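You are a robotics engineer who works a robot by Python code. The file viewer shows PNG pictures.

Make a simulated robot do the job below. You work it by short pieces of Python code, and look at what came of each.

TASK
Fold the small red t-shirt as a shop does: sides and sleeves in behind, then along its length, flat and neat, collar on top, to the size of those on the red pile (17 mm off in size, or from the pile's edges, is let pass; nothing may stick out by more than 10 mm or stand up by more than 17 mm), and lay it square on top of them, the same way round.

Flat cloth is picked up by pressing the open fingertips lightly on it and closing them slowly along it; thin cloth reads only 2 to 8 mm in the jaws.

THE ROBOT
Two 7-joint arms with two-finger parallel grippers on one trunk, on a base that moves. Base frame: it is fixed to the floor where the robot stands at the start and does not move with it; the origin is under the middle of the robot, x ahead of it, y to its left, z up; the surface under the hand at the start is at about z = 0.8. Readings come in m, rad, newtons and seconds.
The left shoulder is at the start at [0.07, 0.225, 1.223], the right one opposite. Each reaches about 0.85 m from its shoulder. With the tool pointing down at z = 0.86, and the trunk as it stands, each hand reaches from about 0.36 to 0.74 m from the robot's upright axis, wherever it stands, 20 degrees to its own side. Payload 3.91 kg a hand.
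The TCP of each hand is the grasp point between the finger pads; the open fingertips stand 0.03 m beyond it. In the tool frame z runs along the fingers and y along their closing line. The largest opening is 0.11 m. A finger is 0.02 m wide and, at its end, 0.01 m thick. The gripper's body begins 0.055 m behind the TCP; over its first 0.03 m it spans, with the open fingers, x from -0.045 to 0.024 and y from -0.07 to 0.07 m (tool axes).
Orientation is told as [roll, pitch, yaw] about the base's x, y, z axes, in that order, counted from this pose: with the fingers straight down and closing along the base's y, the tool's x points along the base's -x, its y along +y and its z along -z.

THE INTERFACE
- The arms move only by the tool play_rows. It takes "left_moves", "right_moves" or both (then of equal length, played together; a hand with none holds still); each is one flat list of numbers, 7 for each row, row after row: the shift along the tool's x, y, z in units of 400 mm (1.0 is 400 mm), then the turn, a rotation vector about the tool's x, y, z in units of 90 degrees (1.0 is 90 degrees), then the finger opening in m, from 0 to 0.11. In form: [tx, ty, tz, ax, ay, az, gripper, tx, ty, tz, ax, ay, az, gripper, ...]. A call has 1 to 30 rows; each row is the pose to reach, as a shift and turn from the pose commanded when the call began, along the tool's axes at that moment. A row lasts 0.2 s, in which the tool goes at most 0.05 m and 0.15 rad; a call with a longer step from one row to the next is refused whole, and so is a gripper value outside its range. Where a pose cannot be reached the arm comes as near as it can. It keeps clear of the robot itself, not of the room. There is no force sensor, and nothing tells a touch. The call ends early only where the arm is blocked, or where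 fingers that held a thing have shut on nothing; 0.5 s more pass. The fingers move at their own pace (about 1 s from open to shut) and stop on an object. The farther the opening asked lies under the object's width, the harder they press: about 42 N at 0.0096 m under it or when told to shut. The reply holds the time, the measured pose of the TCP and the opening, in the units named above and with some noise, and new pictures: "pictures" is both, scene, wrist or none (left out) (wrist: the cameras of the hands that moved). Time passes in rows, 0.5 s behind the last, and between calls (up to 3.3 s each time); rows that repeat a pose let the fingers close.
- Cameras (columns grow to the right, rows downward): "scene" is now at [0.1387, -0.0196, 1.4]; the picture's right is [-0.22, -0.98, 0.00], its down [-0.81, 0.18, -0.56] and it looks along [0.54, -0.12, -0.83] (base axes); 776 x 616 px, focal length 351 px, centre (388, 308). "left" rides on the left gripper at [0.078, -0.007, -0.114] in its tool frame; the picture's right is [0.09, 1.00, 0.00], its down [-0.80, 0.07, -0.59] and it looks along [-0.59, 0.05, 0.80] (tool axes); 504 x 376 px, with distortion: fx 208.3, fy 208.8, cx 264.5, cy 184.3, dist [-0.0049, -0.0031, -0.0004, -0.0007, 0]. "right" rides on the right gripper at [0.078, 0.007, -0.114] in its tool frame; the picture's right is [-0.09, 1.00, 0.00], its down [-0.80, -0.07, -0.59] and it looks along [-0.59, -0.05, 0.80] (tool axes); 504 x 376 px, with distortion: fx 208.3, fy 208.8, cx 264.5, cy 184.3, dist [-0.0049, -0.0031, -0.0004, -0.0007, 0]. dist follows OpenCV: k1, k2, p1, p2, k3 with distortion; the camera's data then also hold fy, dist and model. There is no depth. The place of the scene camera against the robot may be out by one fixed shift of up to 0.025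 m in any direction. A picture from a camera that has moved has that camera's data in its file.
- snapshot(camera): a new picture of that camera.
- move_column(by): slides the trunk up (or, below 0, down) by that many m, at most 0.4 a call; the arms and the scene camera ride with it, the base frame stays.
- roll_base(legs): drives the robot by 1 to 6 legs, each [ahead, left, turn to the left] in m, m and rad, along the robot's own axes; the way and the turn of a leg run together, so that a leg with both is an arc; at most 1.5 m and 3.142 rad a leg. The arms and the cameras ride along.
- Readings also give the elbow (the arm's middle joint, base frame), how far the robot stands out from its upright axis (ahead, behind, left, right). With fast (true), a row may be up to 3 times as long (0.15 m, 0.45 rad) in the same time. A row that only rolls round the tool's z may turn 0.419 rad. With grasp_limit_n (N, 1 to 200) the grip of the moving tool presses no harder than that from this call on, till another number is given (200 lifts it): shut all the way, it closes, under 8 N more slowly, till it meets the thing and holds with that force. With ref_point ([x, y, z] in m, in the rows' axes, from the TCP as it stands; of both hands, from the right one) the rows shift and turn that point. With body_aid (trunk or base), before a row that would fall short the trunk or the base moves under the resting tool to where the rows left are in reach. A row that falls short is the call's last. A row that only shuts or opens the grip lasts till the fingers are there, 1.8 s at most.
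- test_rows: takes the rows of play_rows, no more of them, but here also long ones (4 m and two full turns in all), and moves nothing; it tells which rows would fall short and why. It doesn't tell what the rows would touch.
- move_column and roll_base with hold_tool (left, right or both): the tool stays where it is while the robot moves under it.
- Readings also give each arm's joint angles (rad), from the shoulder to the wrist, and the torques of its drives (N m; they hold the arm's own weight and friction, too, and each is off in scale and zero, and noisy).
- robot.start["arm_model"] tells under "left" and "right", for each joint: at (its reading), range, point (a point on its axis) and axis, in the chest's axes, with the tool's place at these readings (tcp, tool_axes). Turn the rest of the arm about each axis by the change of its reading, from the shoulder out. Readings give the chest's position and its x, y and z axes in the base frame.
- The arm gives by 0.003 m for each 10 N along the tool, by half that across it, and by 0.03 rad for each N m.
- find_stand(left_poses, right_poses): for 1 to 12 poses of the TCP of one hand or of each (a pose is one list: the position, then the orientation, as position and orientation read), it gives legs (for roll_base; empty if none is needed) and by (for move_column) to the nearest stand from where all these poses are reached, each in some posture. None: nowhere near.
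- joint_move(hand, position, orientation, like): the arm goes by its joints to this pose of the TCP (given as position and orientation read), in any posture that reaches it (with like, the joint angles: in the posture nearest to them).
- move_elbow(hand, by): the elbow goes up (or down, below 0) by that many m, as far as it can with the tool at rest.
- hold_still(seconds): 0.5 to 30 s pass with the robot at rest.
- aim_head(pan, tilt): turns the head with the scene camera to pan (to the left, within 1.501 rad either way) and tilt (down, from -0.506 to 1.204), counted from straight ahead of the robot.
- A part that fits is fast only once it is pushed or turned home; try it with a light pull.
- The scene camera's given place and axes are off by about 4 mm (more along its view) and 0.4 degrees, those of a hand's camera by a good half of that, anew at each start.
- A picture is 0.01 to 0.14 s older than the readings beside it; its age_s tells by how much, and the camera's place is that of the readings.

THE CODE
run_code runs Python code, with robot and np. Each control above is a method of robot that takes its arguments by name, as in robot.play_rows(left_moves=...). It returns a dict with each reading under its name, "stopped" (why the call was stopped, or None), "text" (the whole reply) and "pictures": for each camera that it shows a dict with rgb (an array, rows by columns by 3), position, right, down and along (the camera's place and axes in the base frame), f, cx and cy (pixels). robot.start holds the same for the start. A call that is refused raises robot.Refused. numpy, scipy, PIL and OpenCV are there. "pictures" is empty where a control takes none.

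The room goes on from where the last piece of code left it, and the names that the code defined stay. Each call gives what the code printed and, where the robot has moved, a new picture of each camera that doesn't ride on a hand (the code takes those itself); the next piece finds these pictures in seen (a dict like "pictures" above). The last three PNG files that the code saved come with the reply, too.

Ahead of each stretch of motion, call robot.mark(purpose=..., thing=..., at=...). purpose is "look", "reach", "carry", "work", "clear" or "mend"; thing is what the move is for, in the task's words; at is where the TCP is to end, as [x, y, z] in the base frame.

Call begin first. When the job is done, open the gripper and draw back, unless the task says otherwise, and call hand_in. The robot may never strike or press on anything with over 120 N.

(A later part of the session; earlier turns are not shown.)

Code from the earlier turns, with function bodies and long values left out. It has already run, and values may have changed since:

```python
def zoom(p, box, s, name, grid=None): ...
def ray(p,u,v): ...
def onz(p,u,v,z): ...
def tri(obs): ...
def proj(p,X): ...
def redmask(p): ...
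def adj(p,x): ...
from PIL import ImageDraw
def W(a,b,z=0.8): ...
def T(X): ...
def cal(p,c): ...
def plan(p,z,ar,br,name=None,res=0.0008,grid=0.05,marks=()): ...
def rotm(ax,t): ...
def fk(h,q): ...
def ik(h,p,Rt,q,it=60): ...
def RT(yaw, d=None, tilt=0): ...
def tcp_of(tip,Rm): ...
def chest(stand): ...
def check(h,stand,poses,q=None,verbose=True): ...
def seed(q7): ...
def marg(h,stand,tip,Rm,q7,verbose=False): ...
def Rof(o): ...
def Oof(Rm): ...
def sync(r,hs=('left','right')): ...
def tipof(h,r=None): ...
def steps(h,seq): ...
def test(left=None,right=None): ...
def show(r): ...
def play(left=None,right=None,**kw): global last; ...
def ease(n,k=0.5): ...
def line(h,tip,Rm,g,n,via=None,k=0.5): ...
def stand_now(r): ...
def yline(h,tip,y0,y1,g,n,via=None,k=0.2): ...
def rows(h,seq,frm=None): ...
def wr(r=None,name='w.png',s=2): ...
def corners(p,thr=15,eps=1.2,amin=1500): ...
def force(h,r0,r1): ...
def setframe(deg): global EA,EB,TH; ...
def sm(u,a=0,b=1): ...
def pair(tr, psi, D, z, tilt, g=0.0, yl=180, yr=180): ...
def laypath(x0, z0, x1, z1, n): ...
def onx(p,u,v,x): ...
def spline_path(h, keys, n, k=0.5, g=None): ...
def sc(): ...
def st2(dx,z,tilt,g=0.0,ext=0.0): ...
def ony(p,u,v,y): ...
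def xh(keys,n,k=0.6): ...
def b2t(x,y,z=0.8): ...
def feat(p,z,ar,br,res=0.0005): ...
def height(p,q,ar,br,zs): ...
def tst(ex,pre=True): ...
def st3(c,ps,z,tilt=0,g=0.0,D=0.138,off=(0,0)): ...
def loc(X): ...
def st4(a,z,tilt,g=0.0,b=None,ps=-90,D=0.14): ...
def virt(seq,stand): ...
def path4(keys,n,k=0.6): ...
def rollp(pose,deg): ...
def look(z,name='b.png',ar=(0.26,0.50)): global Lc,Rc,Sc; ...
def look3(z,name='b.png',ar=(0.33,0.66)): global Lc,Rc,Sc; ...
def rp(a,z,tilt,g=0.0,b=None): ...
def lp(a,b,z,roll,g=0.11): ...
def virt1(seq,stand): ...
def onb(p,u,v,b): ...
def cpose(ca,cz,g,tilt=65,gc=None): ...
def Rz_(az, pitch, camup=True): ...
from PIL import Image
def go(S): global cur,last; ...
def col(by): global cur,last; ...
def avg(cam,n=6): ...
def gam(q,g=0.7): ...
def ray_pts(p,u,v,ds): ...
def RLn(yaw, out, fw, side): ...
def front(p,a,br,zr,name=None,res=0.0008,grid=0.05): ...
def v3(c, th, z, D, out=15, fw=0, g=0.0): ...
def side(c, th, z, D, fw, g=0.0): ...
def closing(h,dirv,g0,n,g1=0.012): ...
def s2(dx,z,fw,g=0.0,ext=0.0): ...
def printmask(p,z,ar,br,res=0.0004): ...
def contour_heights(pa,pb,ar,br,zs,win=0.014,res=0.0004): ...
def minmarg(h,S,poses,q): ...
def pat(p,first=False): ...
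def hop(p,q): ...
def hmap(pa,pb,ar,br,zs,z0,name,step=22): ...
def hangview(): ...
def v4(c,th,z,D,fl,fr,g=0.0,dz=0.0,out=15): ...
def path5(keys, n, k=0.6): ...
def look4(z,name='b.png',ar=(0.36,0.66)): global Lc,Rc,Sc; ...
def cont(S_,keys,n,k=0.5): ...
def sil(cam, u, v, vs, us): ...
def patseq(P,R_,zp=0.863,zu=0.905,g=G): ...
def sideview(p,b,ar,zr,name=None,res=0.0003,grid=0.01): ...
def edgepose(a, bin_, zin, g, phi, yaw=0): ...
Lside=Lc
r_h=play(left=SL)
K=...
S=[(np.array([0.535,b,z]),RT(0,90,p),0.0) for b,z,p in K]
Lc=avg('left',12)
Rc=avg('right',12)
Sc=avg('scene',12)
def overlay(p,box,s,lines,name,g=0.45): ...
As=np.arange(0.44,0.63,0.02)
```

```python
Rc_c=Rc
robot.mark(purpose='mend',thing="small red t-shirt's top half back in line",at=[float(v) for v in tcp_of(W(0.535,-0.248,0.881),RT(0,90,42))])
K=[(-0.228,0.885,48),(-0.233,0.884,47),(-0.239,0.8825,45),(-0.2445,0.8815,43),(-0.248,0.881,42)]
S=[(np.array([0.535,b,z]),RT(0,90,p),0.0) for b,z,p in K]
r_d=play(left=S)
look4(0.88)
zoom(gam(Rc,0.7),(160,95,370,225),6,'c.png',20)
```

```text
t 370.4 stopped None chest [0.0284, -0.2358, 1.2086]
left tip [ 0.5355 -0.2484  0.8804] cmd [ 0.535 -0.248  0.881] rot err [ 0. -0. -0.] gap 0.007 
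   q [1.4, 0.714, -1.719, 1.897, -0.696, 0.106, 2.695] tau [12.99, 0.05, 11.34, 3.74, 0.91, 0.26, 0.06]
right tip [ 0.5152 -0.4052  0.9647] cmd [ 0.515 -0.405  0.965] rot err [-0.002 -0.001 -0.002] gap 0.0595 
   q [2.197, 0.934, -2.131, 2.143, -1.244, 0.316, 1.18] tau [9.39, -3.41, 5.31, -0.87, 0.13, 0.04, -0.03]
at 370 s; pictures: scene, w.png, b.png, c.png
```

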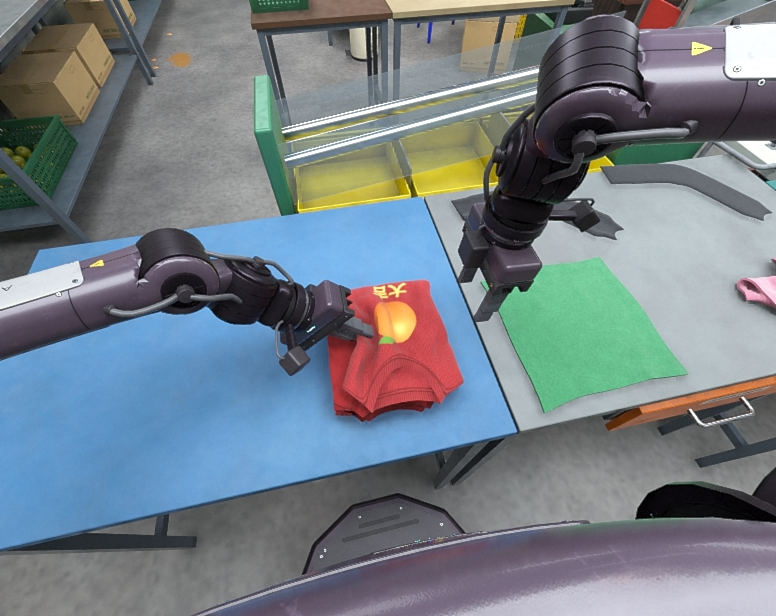

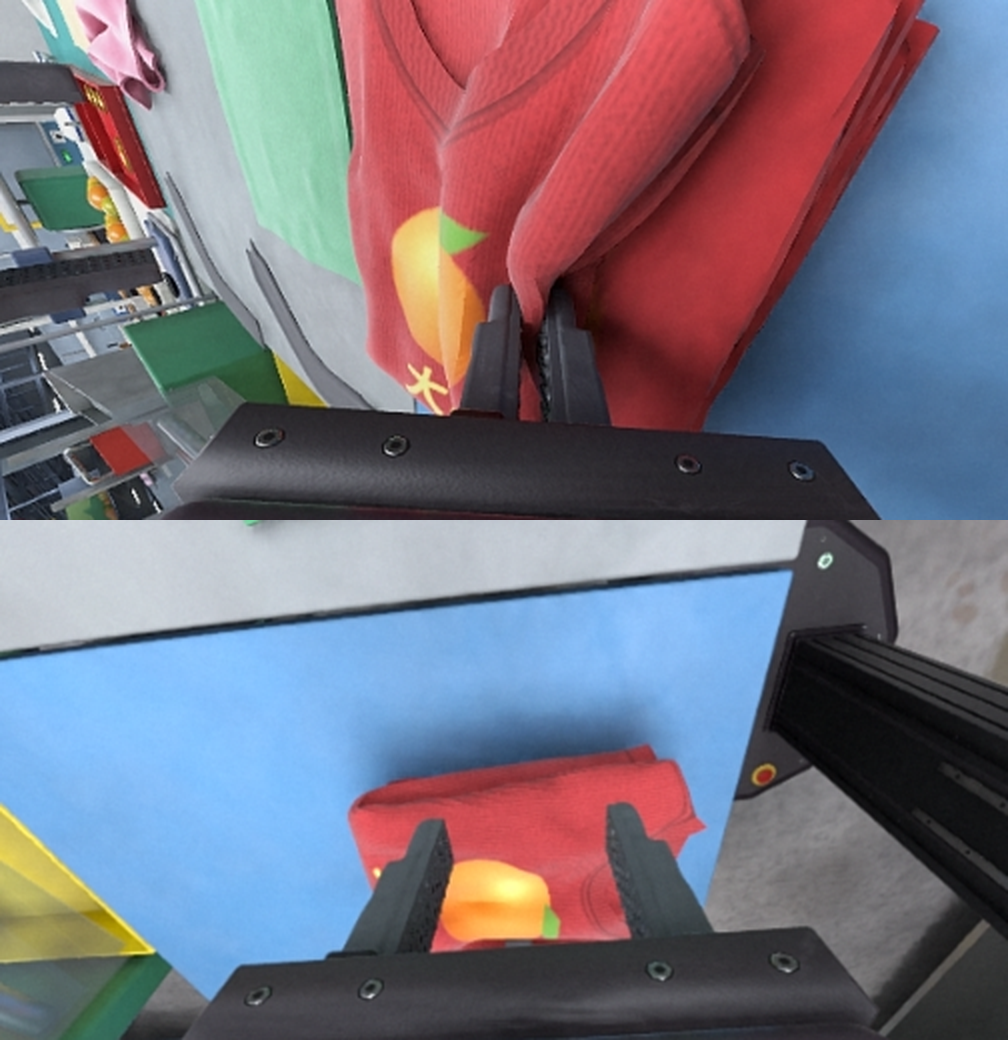

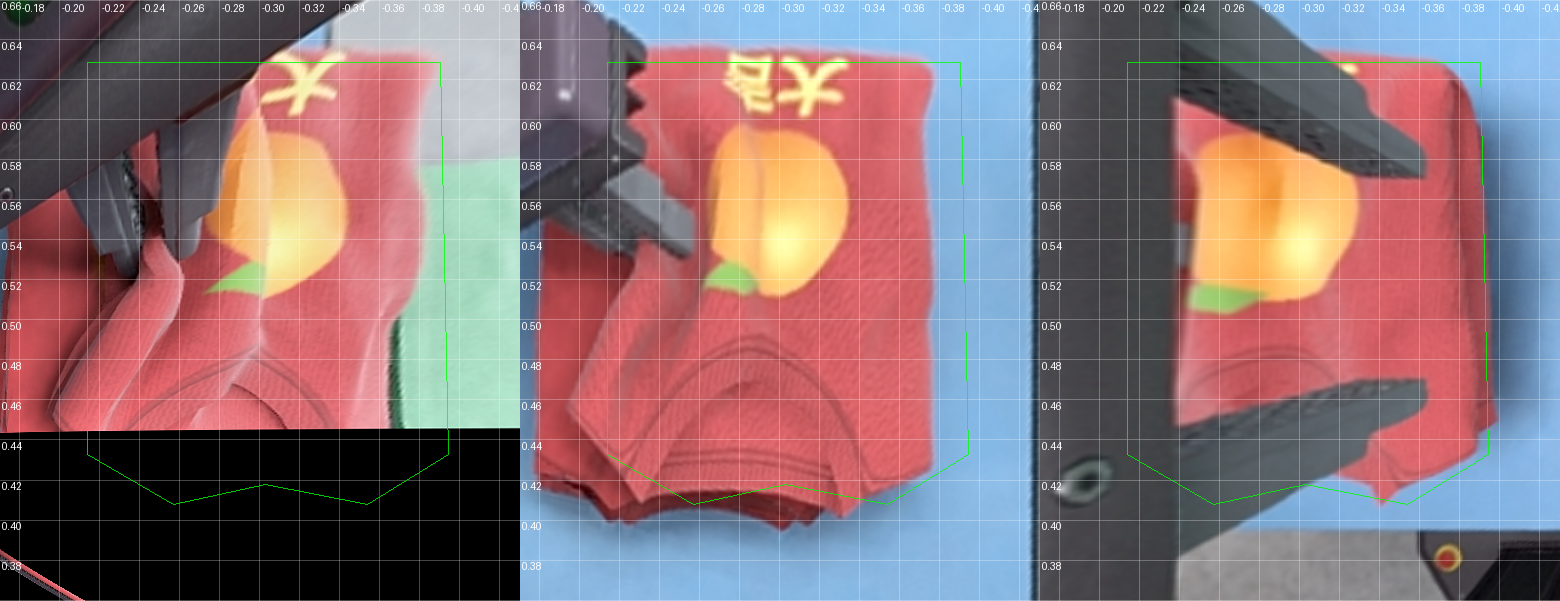

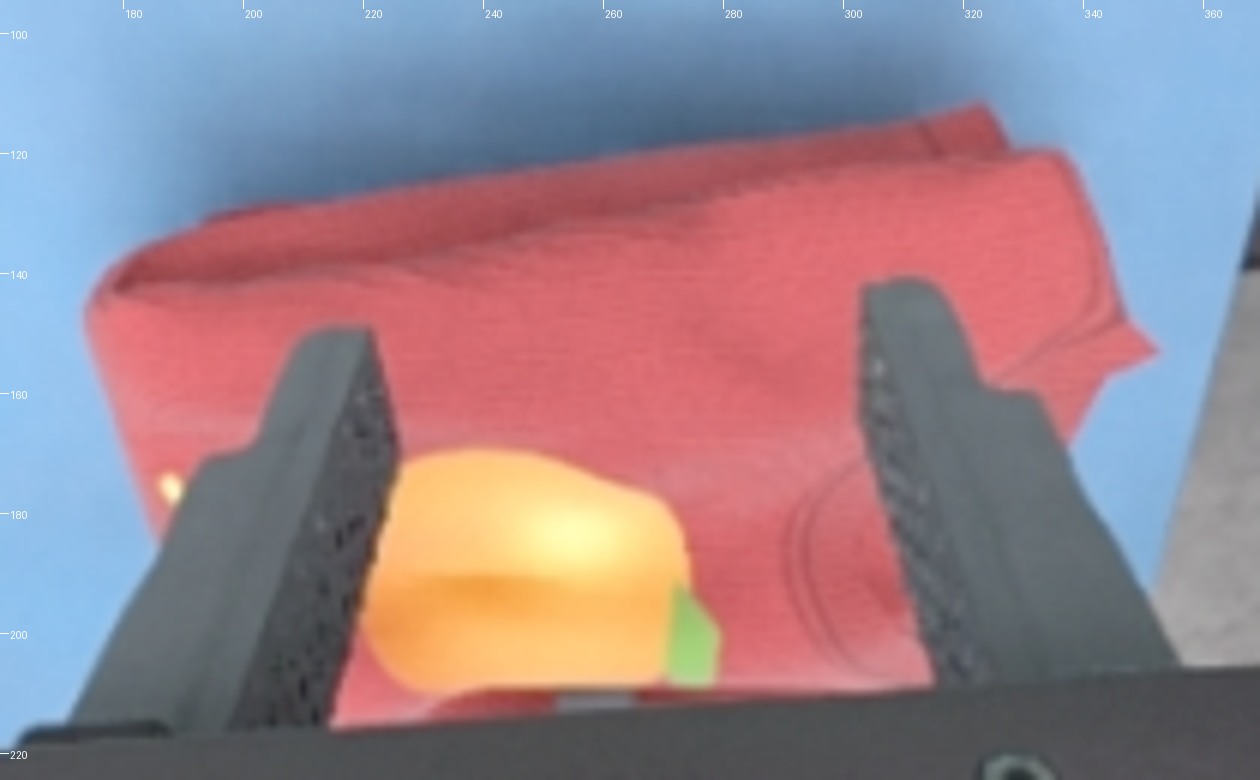

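```python
Lc=avg('left',12);Rc=avg('right',12);Sc=avg('scene',12)
overlay(Lc,(230,0,420,215),5,[('%.3f'%b,[(a,b,0.868) for a in As],c) for b,c in((-0.19,'white'),(-0.205,'yellow'),(-0.22,'lime'))],'a.png')
plan(gam(Rc,0.7),0.85,(0.39,0.66),(-0.42,-0.28),'b.png',res=0.0003,grid=0.01)
plan(gam(Sc,0.55),0.875,(0.38,0.66),(-0.41,-0.16),'c.png',res=0.0003,grid=0.02)
```

```text
at 370 s; pictures: a.png, b.png, c.png
```

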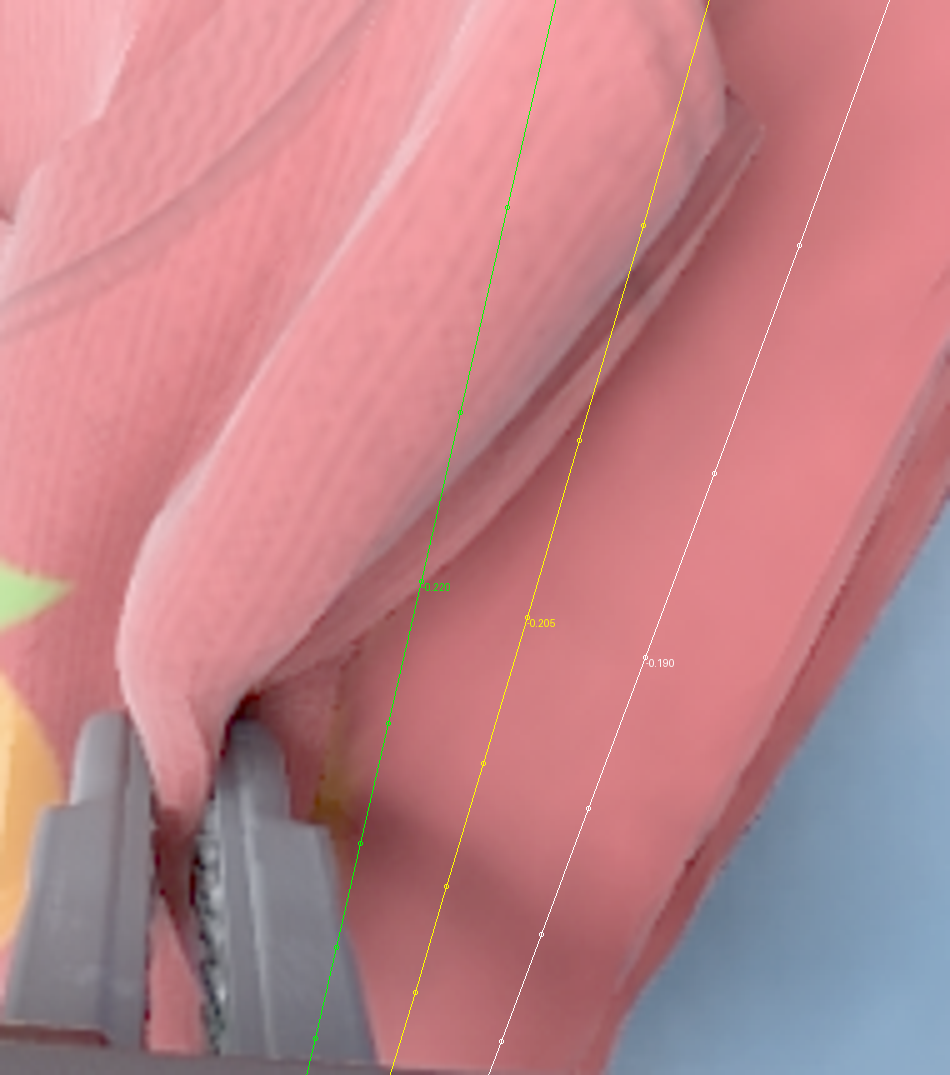

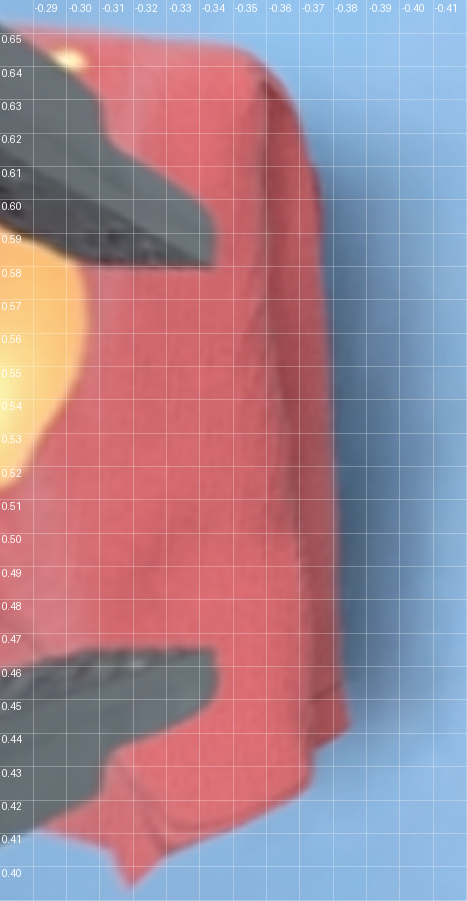

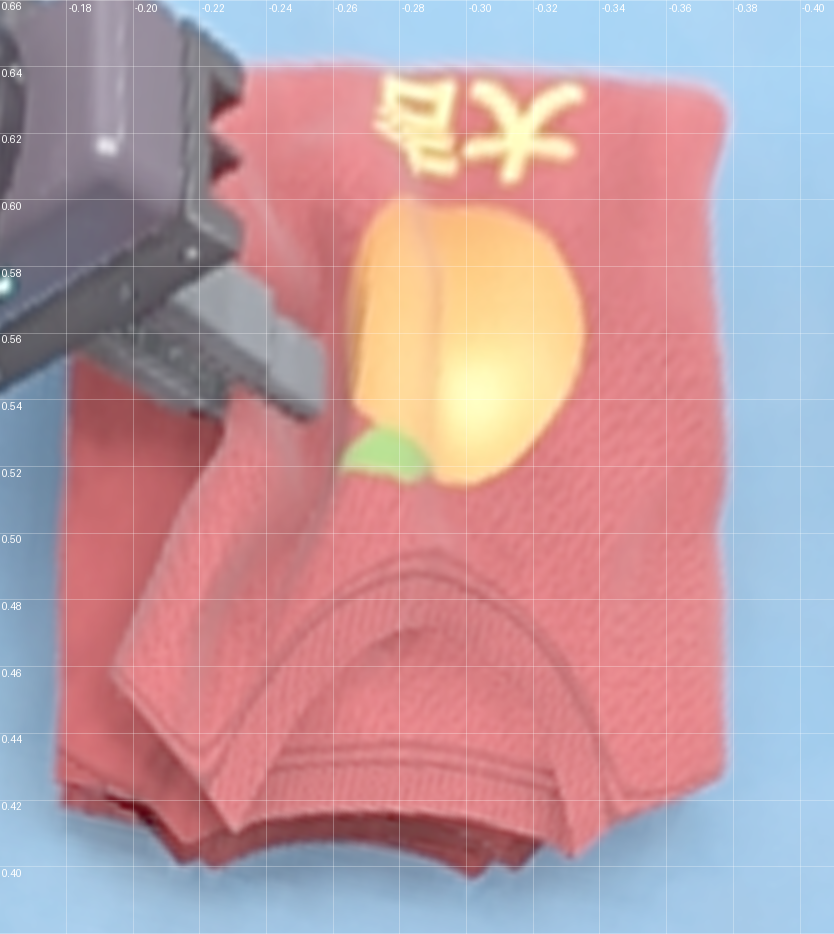

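```python
robot.mark(purpose='mend',thing="both halves of the small red t-shirt's left edge",at=[float(v) for v in tcp_of(W(0.535,-0.233,0.865),RT(0,90,6))])
S=[]
for b,z,p in[(-0.2515,0.8825,38),(-0.2535,0.8815,31),(-0.2555,0.880,23.5),(-0.2575,0.878,16),(-0.2585,0.8755,9),(-0.259,0.8735,4)]:
    t,R_,_=edgepose(0.535,b,z,0.007,p);S.append((t,R_,0.0))
for g in(0.016,0.025,0.034,0.043,0.052): S.append(edgepose(0.535,-0.259,0.8725,g,3))
S+=[edgepose(0.535,-0.259,0.871,0.052,4.5),edgepose(0.535,-0.259,0.8677,0.052,6.4)]
test(left=S)
r_e=play(left=S)
print(force('left',r_h,r_e))
look4(0.875)
Lc=avg('left',10);overlay(Lc,(200,0,400,215),5,[('%.3f'%b,[(a,b,0.868) for a in As],c) for b,c in((-0.21,'yellow'),(-0.227,'lime'))],'c.png')
```

```text
{'left': (13, (np.float64(0.0055), 0.131))}
every row is in reach
t 373.5 stopped None chest [0.0276, -0.2363, 1.209]
left tip [ 0.5351 -0.2343  0.8667] cmd [ 0.535  -0.2332  0.8648] rot err [-0.005 -0.004  0.004] gap 0.0519 
   q [1.606, 0.253, -1.768, 1.689, -1.264, 0.019, 3.0] tau [12.59, 0.24, 8.71, 0.17, -0.05, -0.08, -0.04]
right tip [ 0.5147 -0.4057  0.9648] cmd [ 0.515 -0.405  0.965] rot err [-0.    -0.002 -0.002] gap 0.0595 
   q [2.197, 0.934, -2.133, 2.143, -1.243, 0.314, 1.18] tau [8.74, -3.73, 5.15, -1.18, 0.2, 0.01, -0.05]
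[ 0.455  -0.2623  5.6382]
at 374 s; pictures: scene, w.png, b.png, c.png
```

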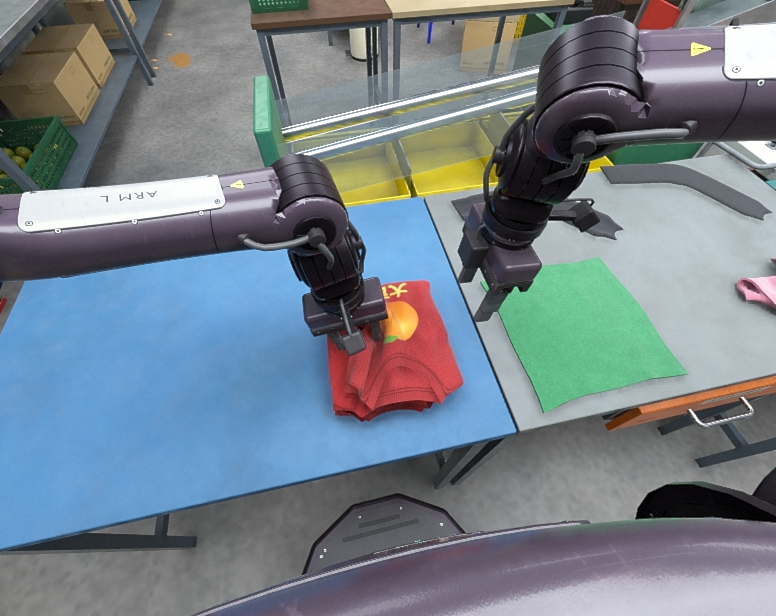

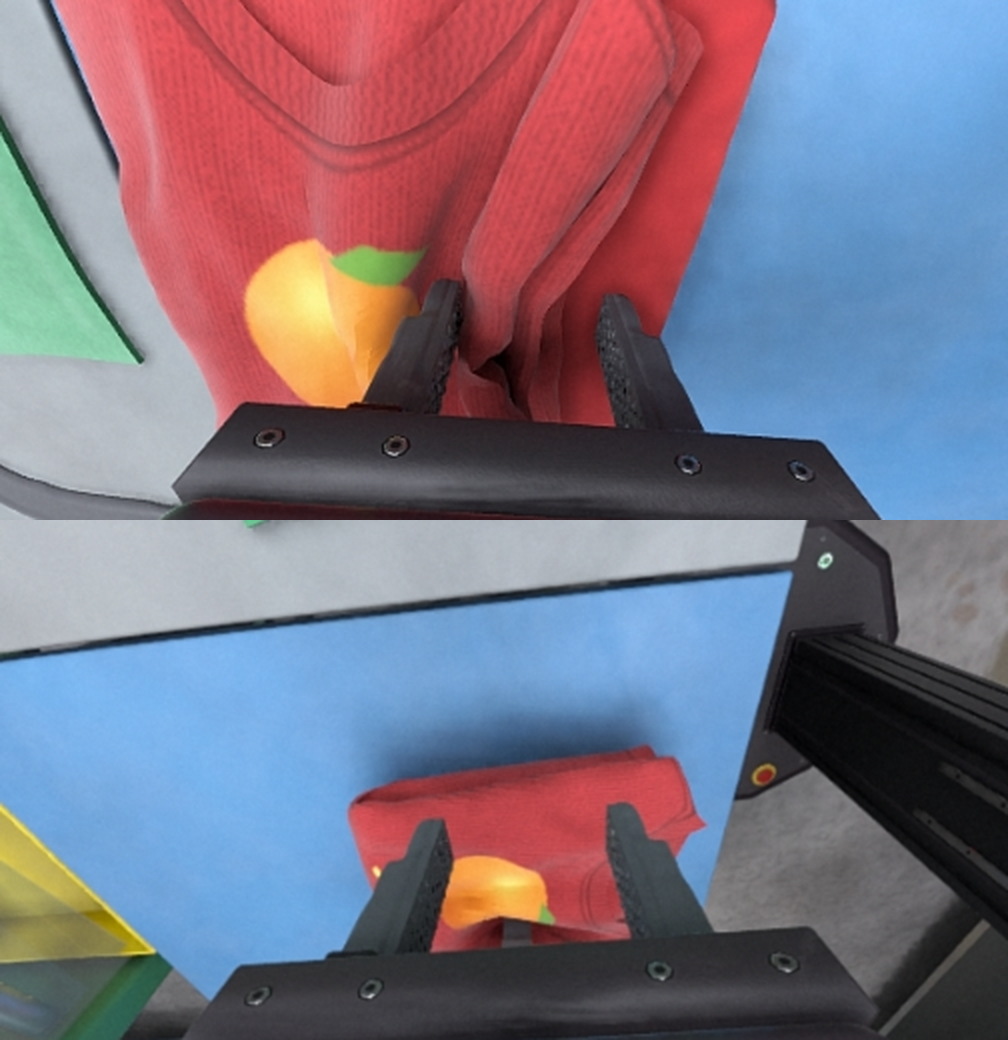

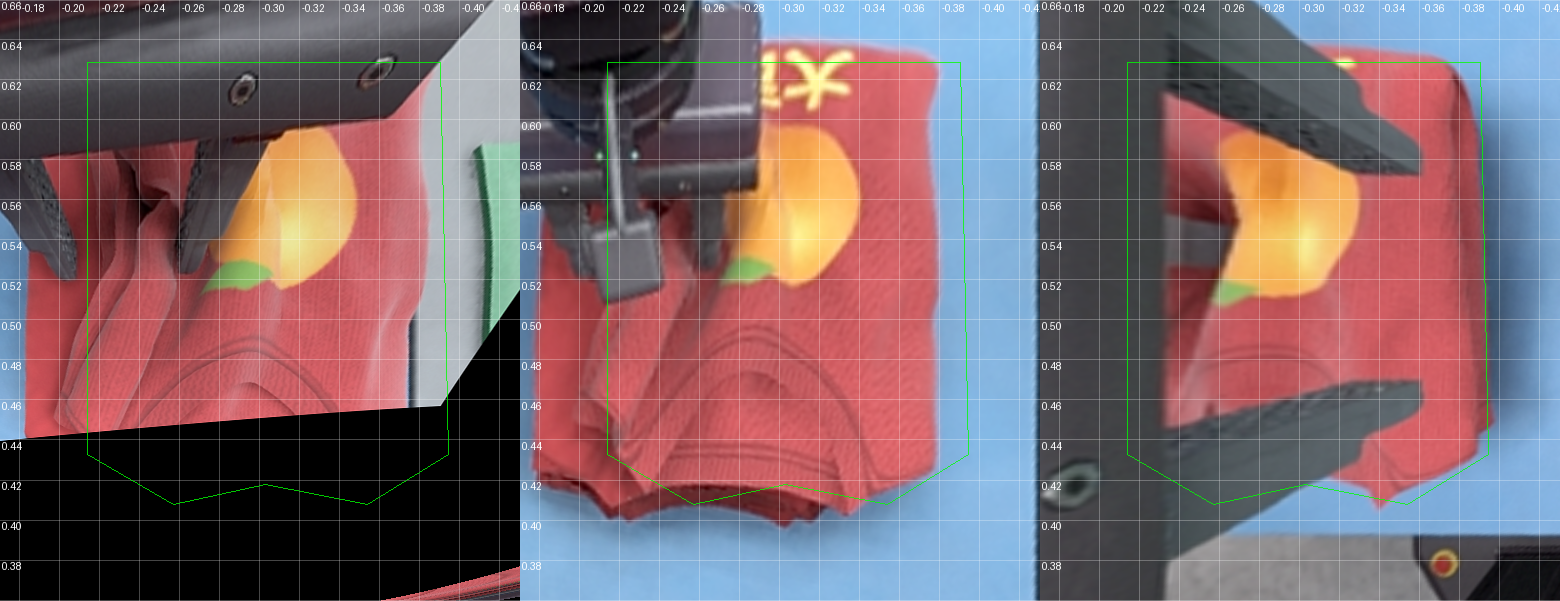

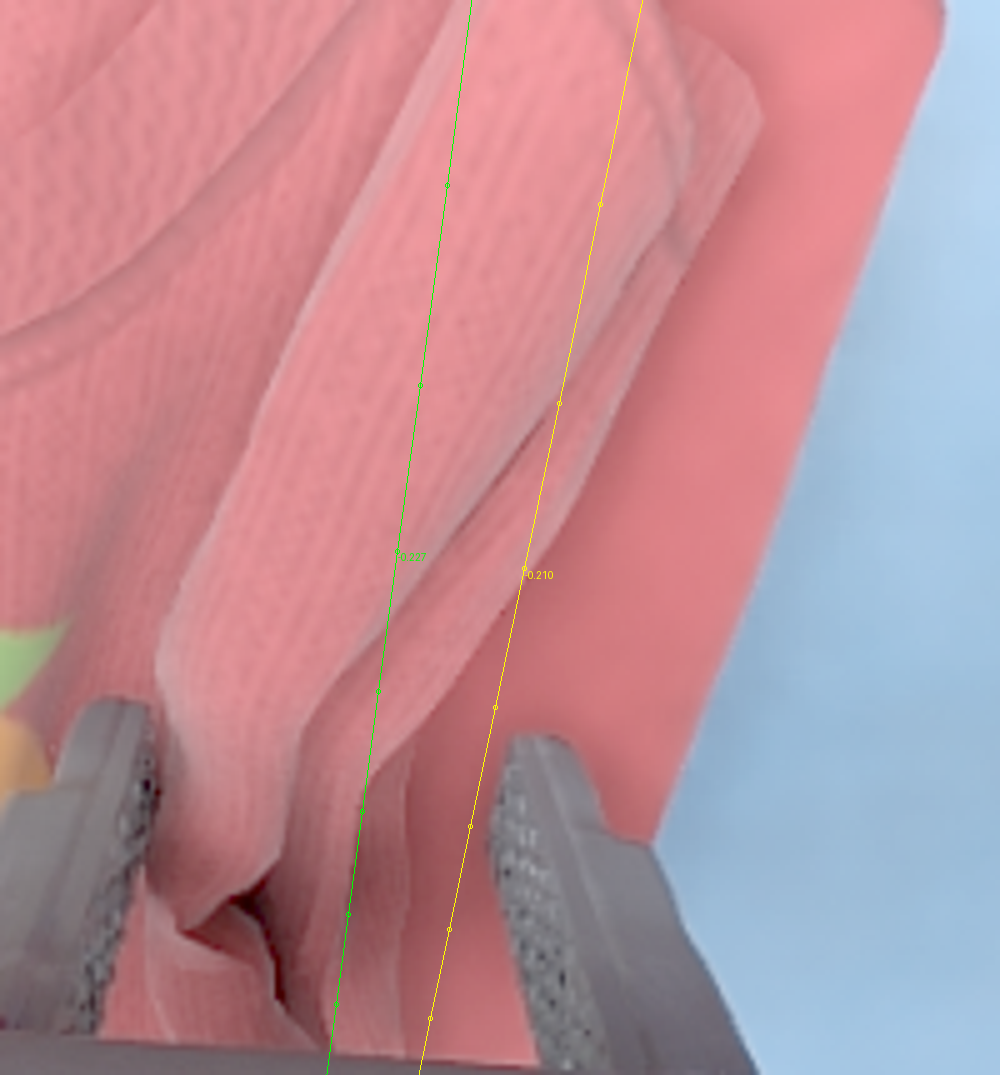

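```python
gs=np.linspace(0.052,0.012,12)[1:]
S=[edgepose(0.535,-0.259,0.8673,g,np.degrees(np.arcsin(0.0068/(g+0.008)))) for g in gs]
for g,p in((0.010,22),(0.009,23),(0.009,23)):
    t,R_,_=edgepose(0.535,-0.259,0.8678,g,p);S.append((t,R_,0.0))
r_f=play(left=S)
print(force('left',r_h,r_f))
look4(0.875)
Lc=avg('left',10);overlay(Lc,(200,0,400,215),5,[('%.3f'%b,[(a,b,0.868) for a in As],c) for b,c in((-0.219,'yellow'),(-0.245,'lime'))],'c.png')
```

```text
t 376.5 stopped None chest [0.0278, -0.2355, 1.209]
left tip [ 0.5359 -0.254   0.8679] cmd [ 0.535  -0.2549  0.866 ] rot err [ 0.003 -0.003  0.005] gap 0.008 
   q [1.496, 0.449, -1.705, 1.791, -1.035, -0.009, 2.882] tau [11.88, -0.46, 10.29, 2.4, 0.61, 0.05, -0.02]
right tip [ 0.5148 -0.4051  0.965 ] cmd [ 0.515 -0.405  0.965] rot err [-0.002 -0.001 -0.002] gap 0.0595 
   q [2.197, 0.934, -2.133, 2.143, -1.243, 0.314, 1.18] tau [8.9, -4.58, 5.23, -1.08, 0.13, 0.0, -0.02]
[1.5658 4.1504 4.8475]
at 377 s; pictures: scene, w.png, b.png, c.png
```

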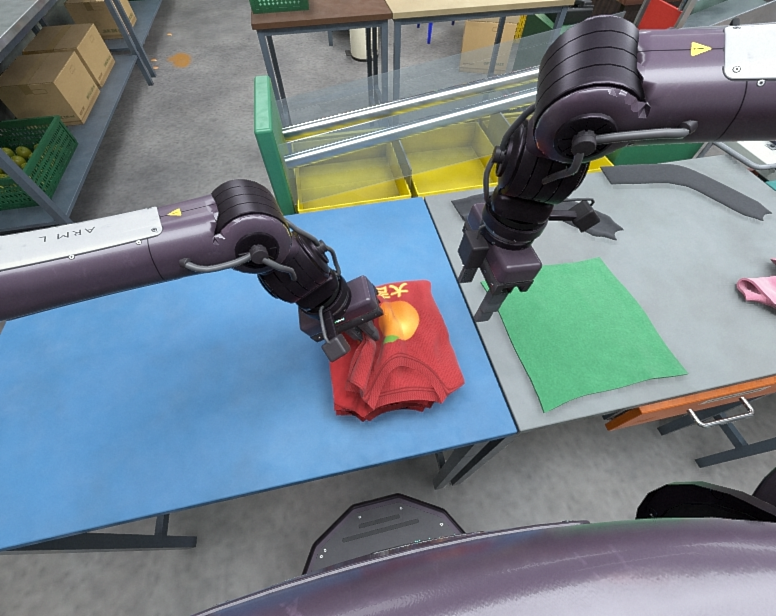

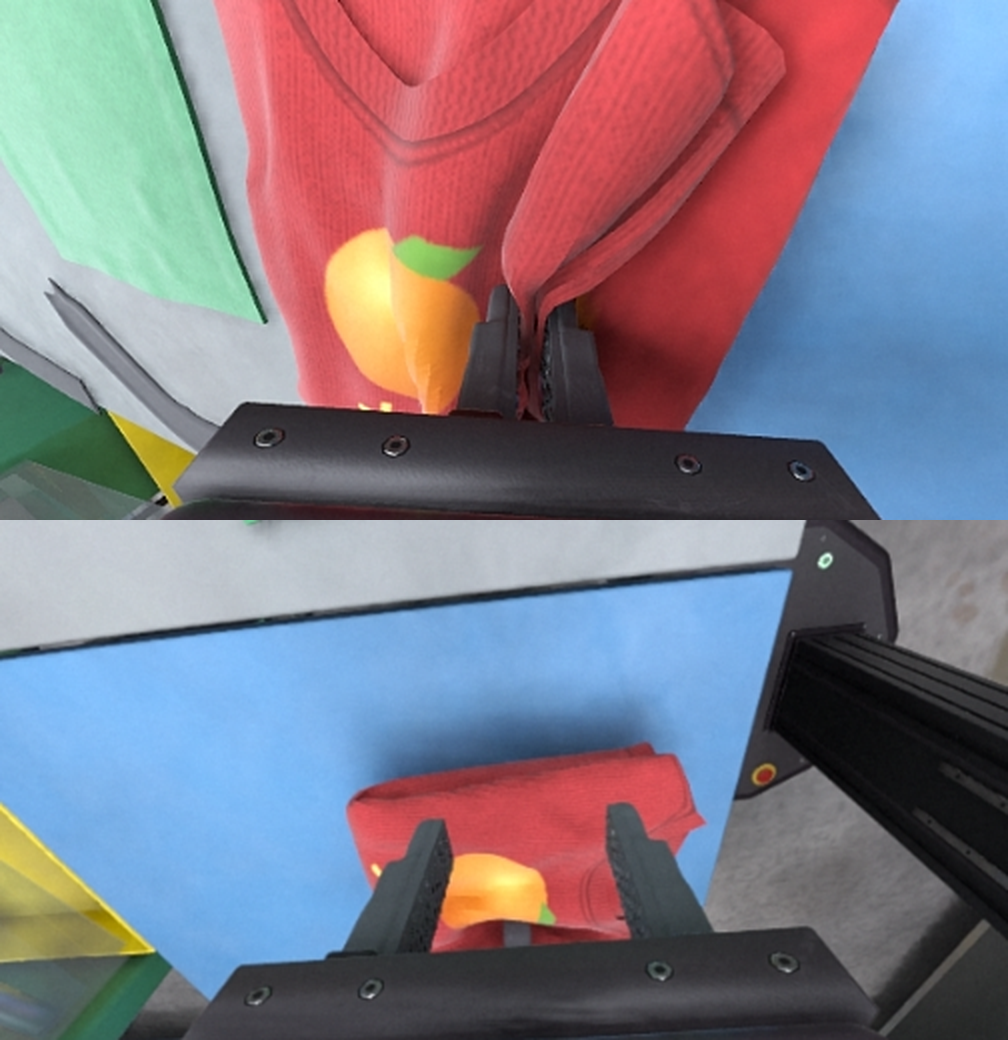

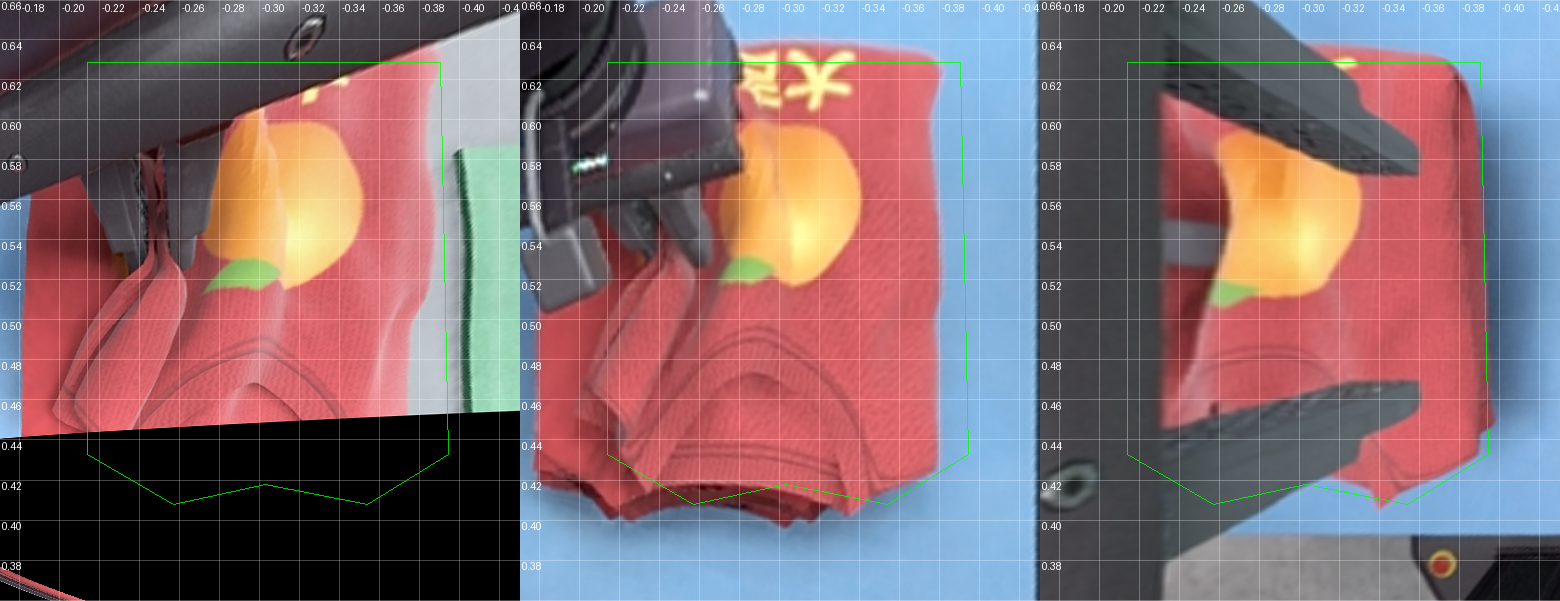

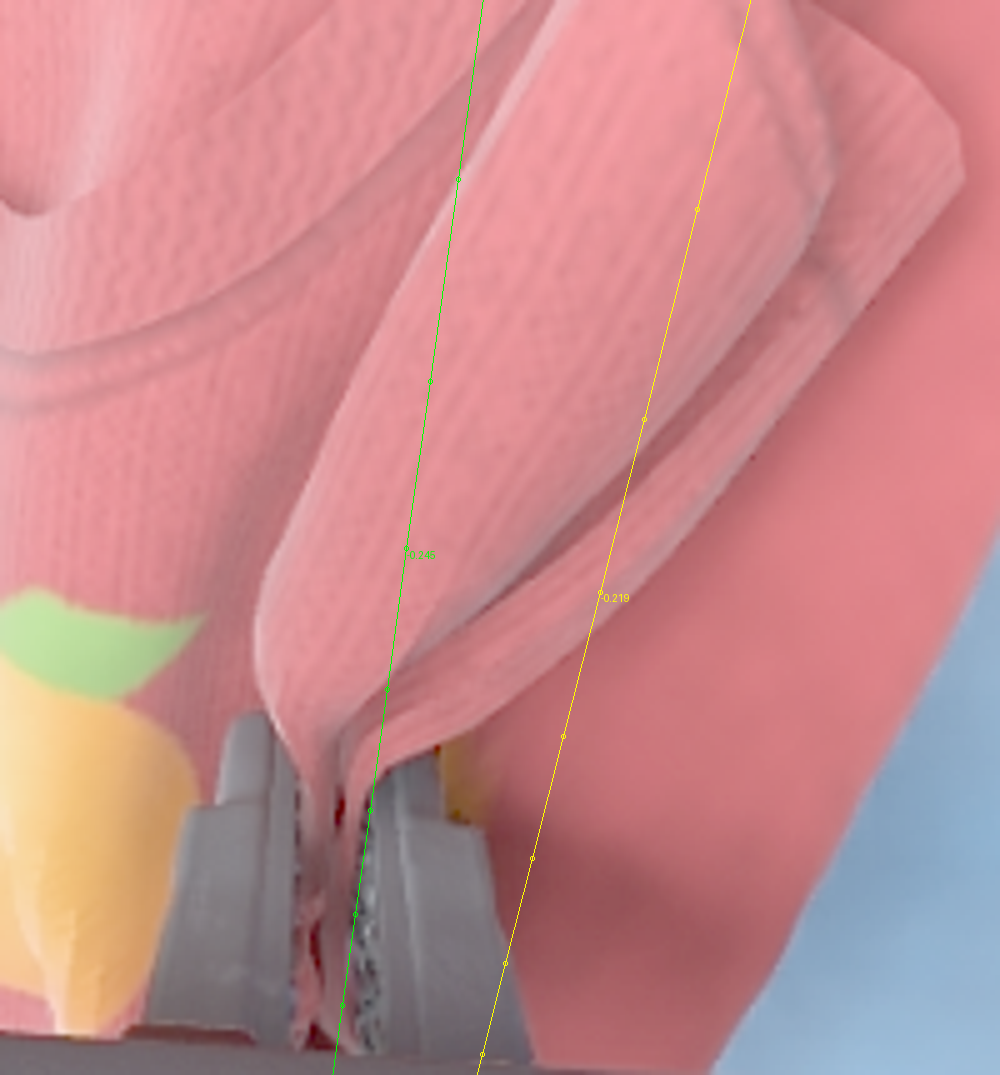

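```python
robot.mark(purpose='mend',thing="small red t-shirt onto the red pile's middle",at=[float(v) for v in tcp_of(W(0.535,-0.222,0.879),RT(0,90,48))])
K=[(-0.2545,0.871,25),(-0.2525,0.8745,30),(-0.249,0.877,35),(-0.2445,0.8785,40),(-0.240,0.879,44),(-0.237,0.879,46)]
S=[(np.array([0.535,b,z]),RT(0,90,p),0.0) for b,z,p in K]
r_g=play(left=S)
look4(0.88)
zoom(gam(Rc,0.7),(160,95,370,225),6,'c.png',20)
```

```text
t 378.2 stopped None chest [0.0283, -0.2359, 1.2082]
left tip [ 0.5353 -0.2374  0.8786] cmd [ 0.535 -0.237  0.879] rot err [0.002 0.001 0.002] gap 0.0077 
   q [1.316, 0.787, -1.663, 1.904, -0.668, 0.141, 2.616] tau [12.27, 1.51, 11.87, 3.89, 0.99, 0.44, -0.04]
right tip [ 0.5151 -0.4053  0.9648] cmd [ 0.515 -0.405  0.965] rot err [-0.002 -0.001 -0.002] gap 0.0595 
   q [2.199, 0.934, -2.131, 2.143, -1.244, 0.318, 1.18] tau [8.85, -4.54, 5.31, -1.08, 0.14, 0.01, -0.02]
at 380 s; pictures: scene, w.png, b.png, c.png
```

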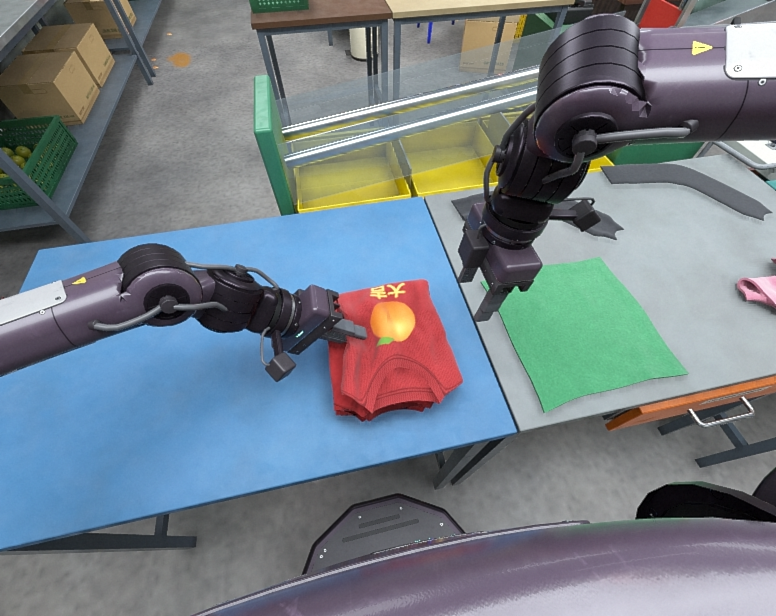

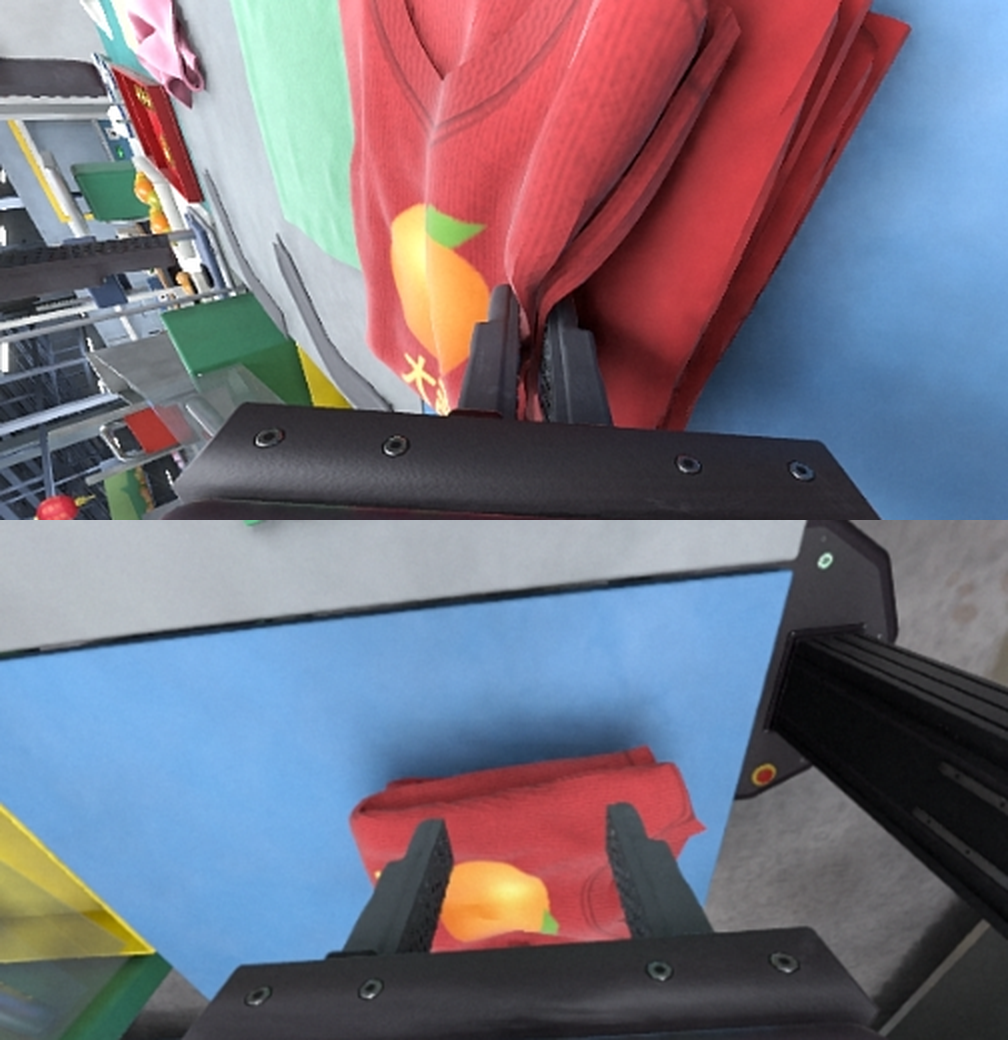

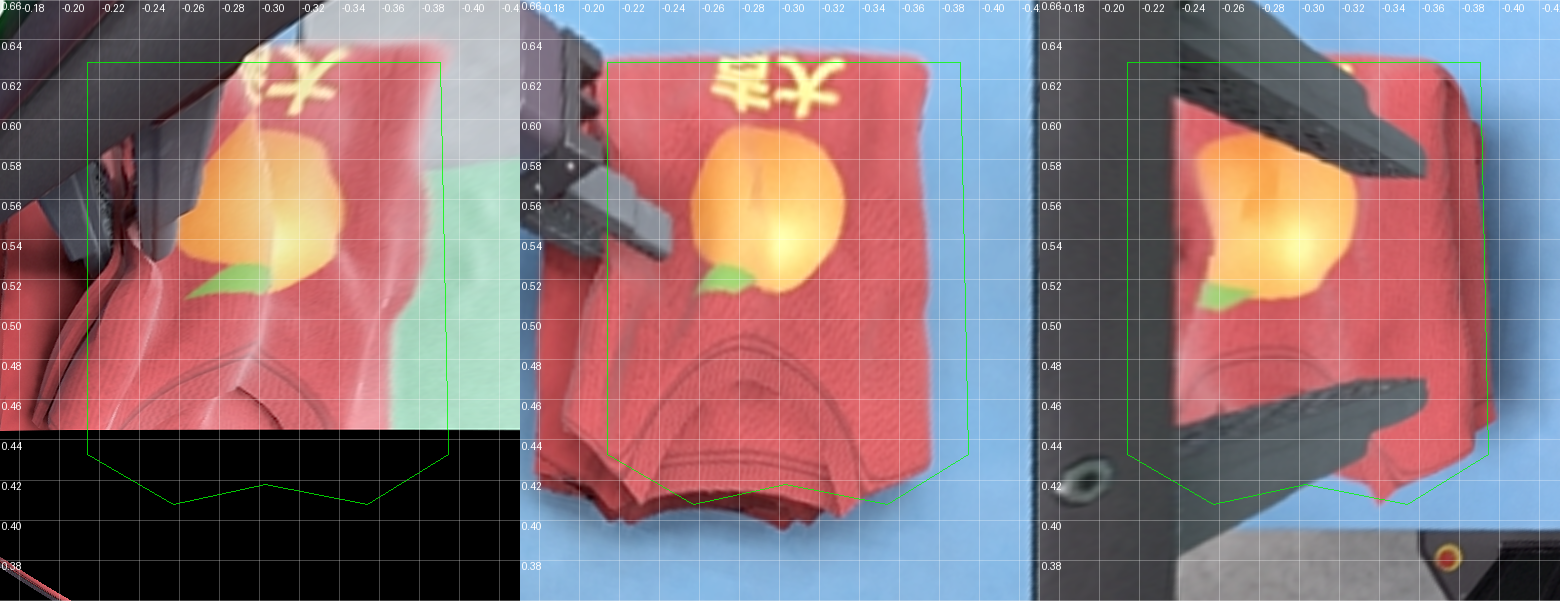

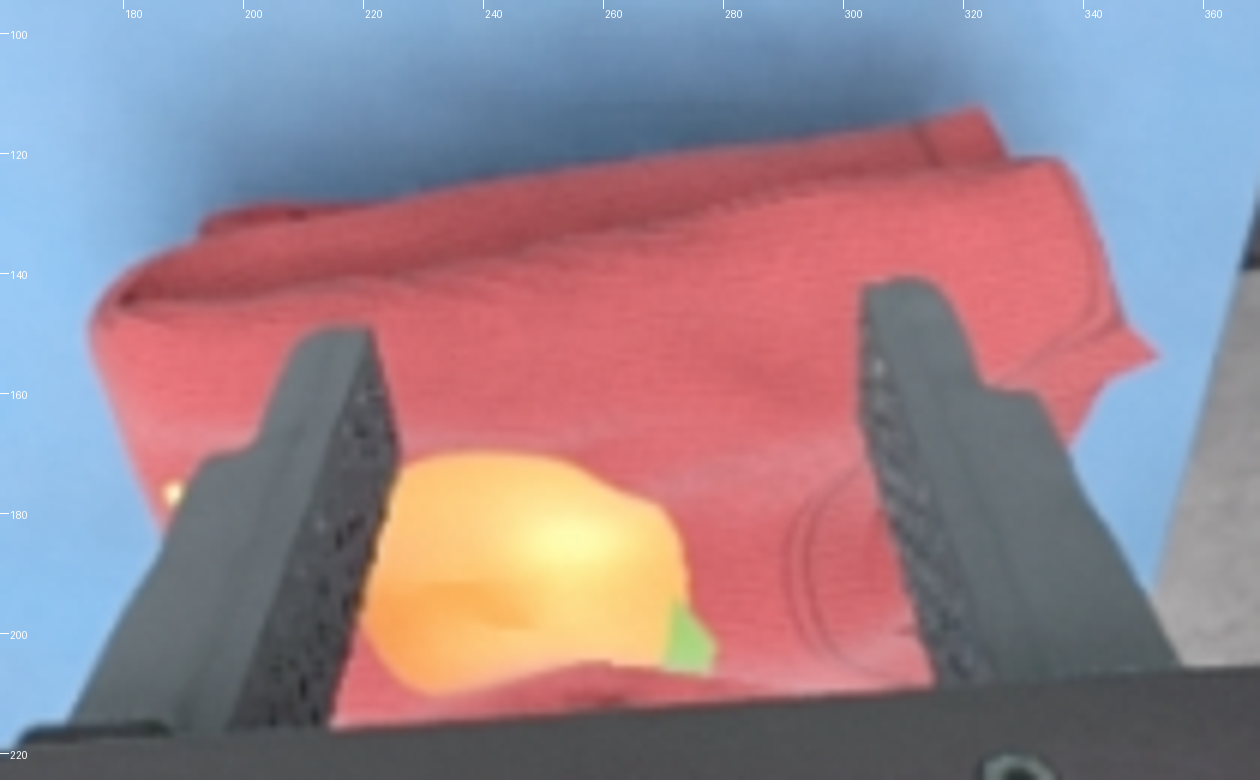

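```python
Lc=avg('left',16);overlay(Lc,(230,0,400,215),5,[('%.3f'%b,[(a,b,0.866) for a in As],c) for b,c in((-0.219,'yellow'),(-0.24,'lime'))],'a.png',g=0.4)
zoom(gam(Lc,0.35),(250,100,330,200),10,'b.png',10)
Sc=avg('scene',16);zoom(gam(Sc,0.45),(320,300,410,425),8,'c.png',10)
```

```text
at 385 s; pictures: a.png, b.png, c.png
```

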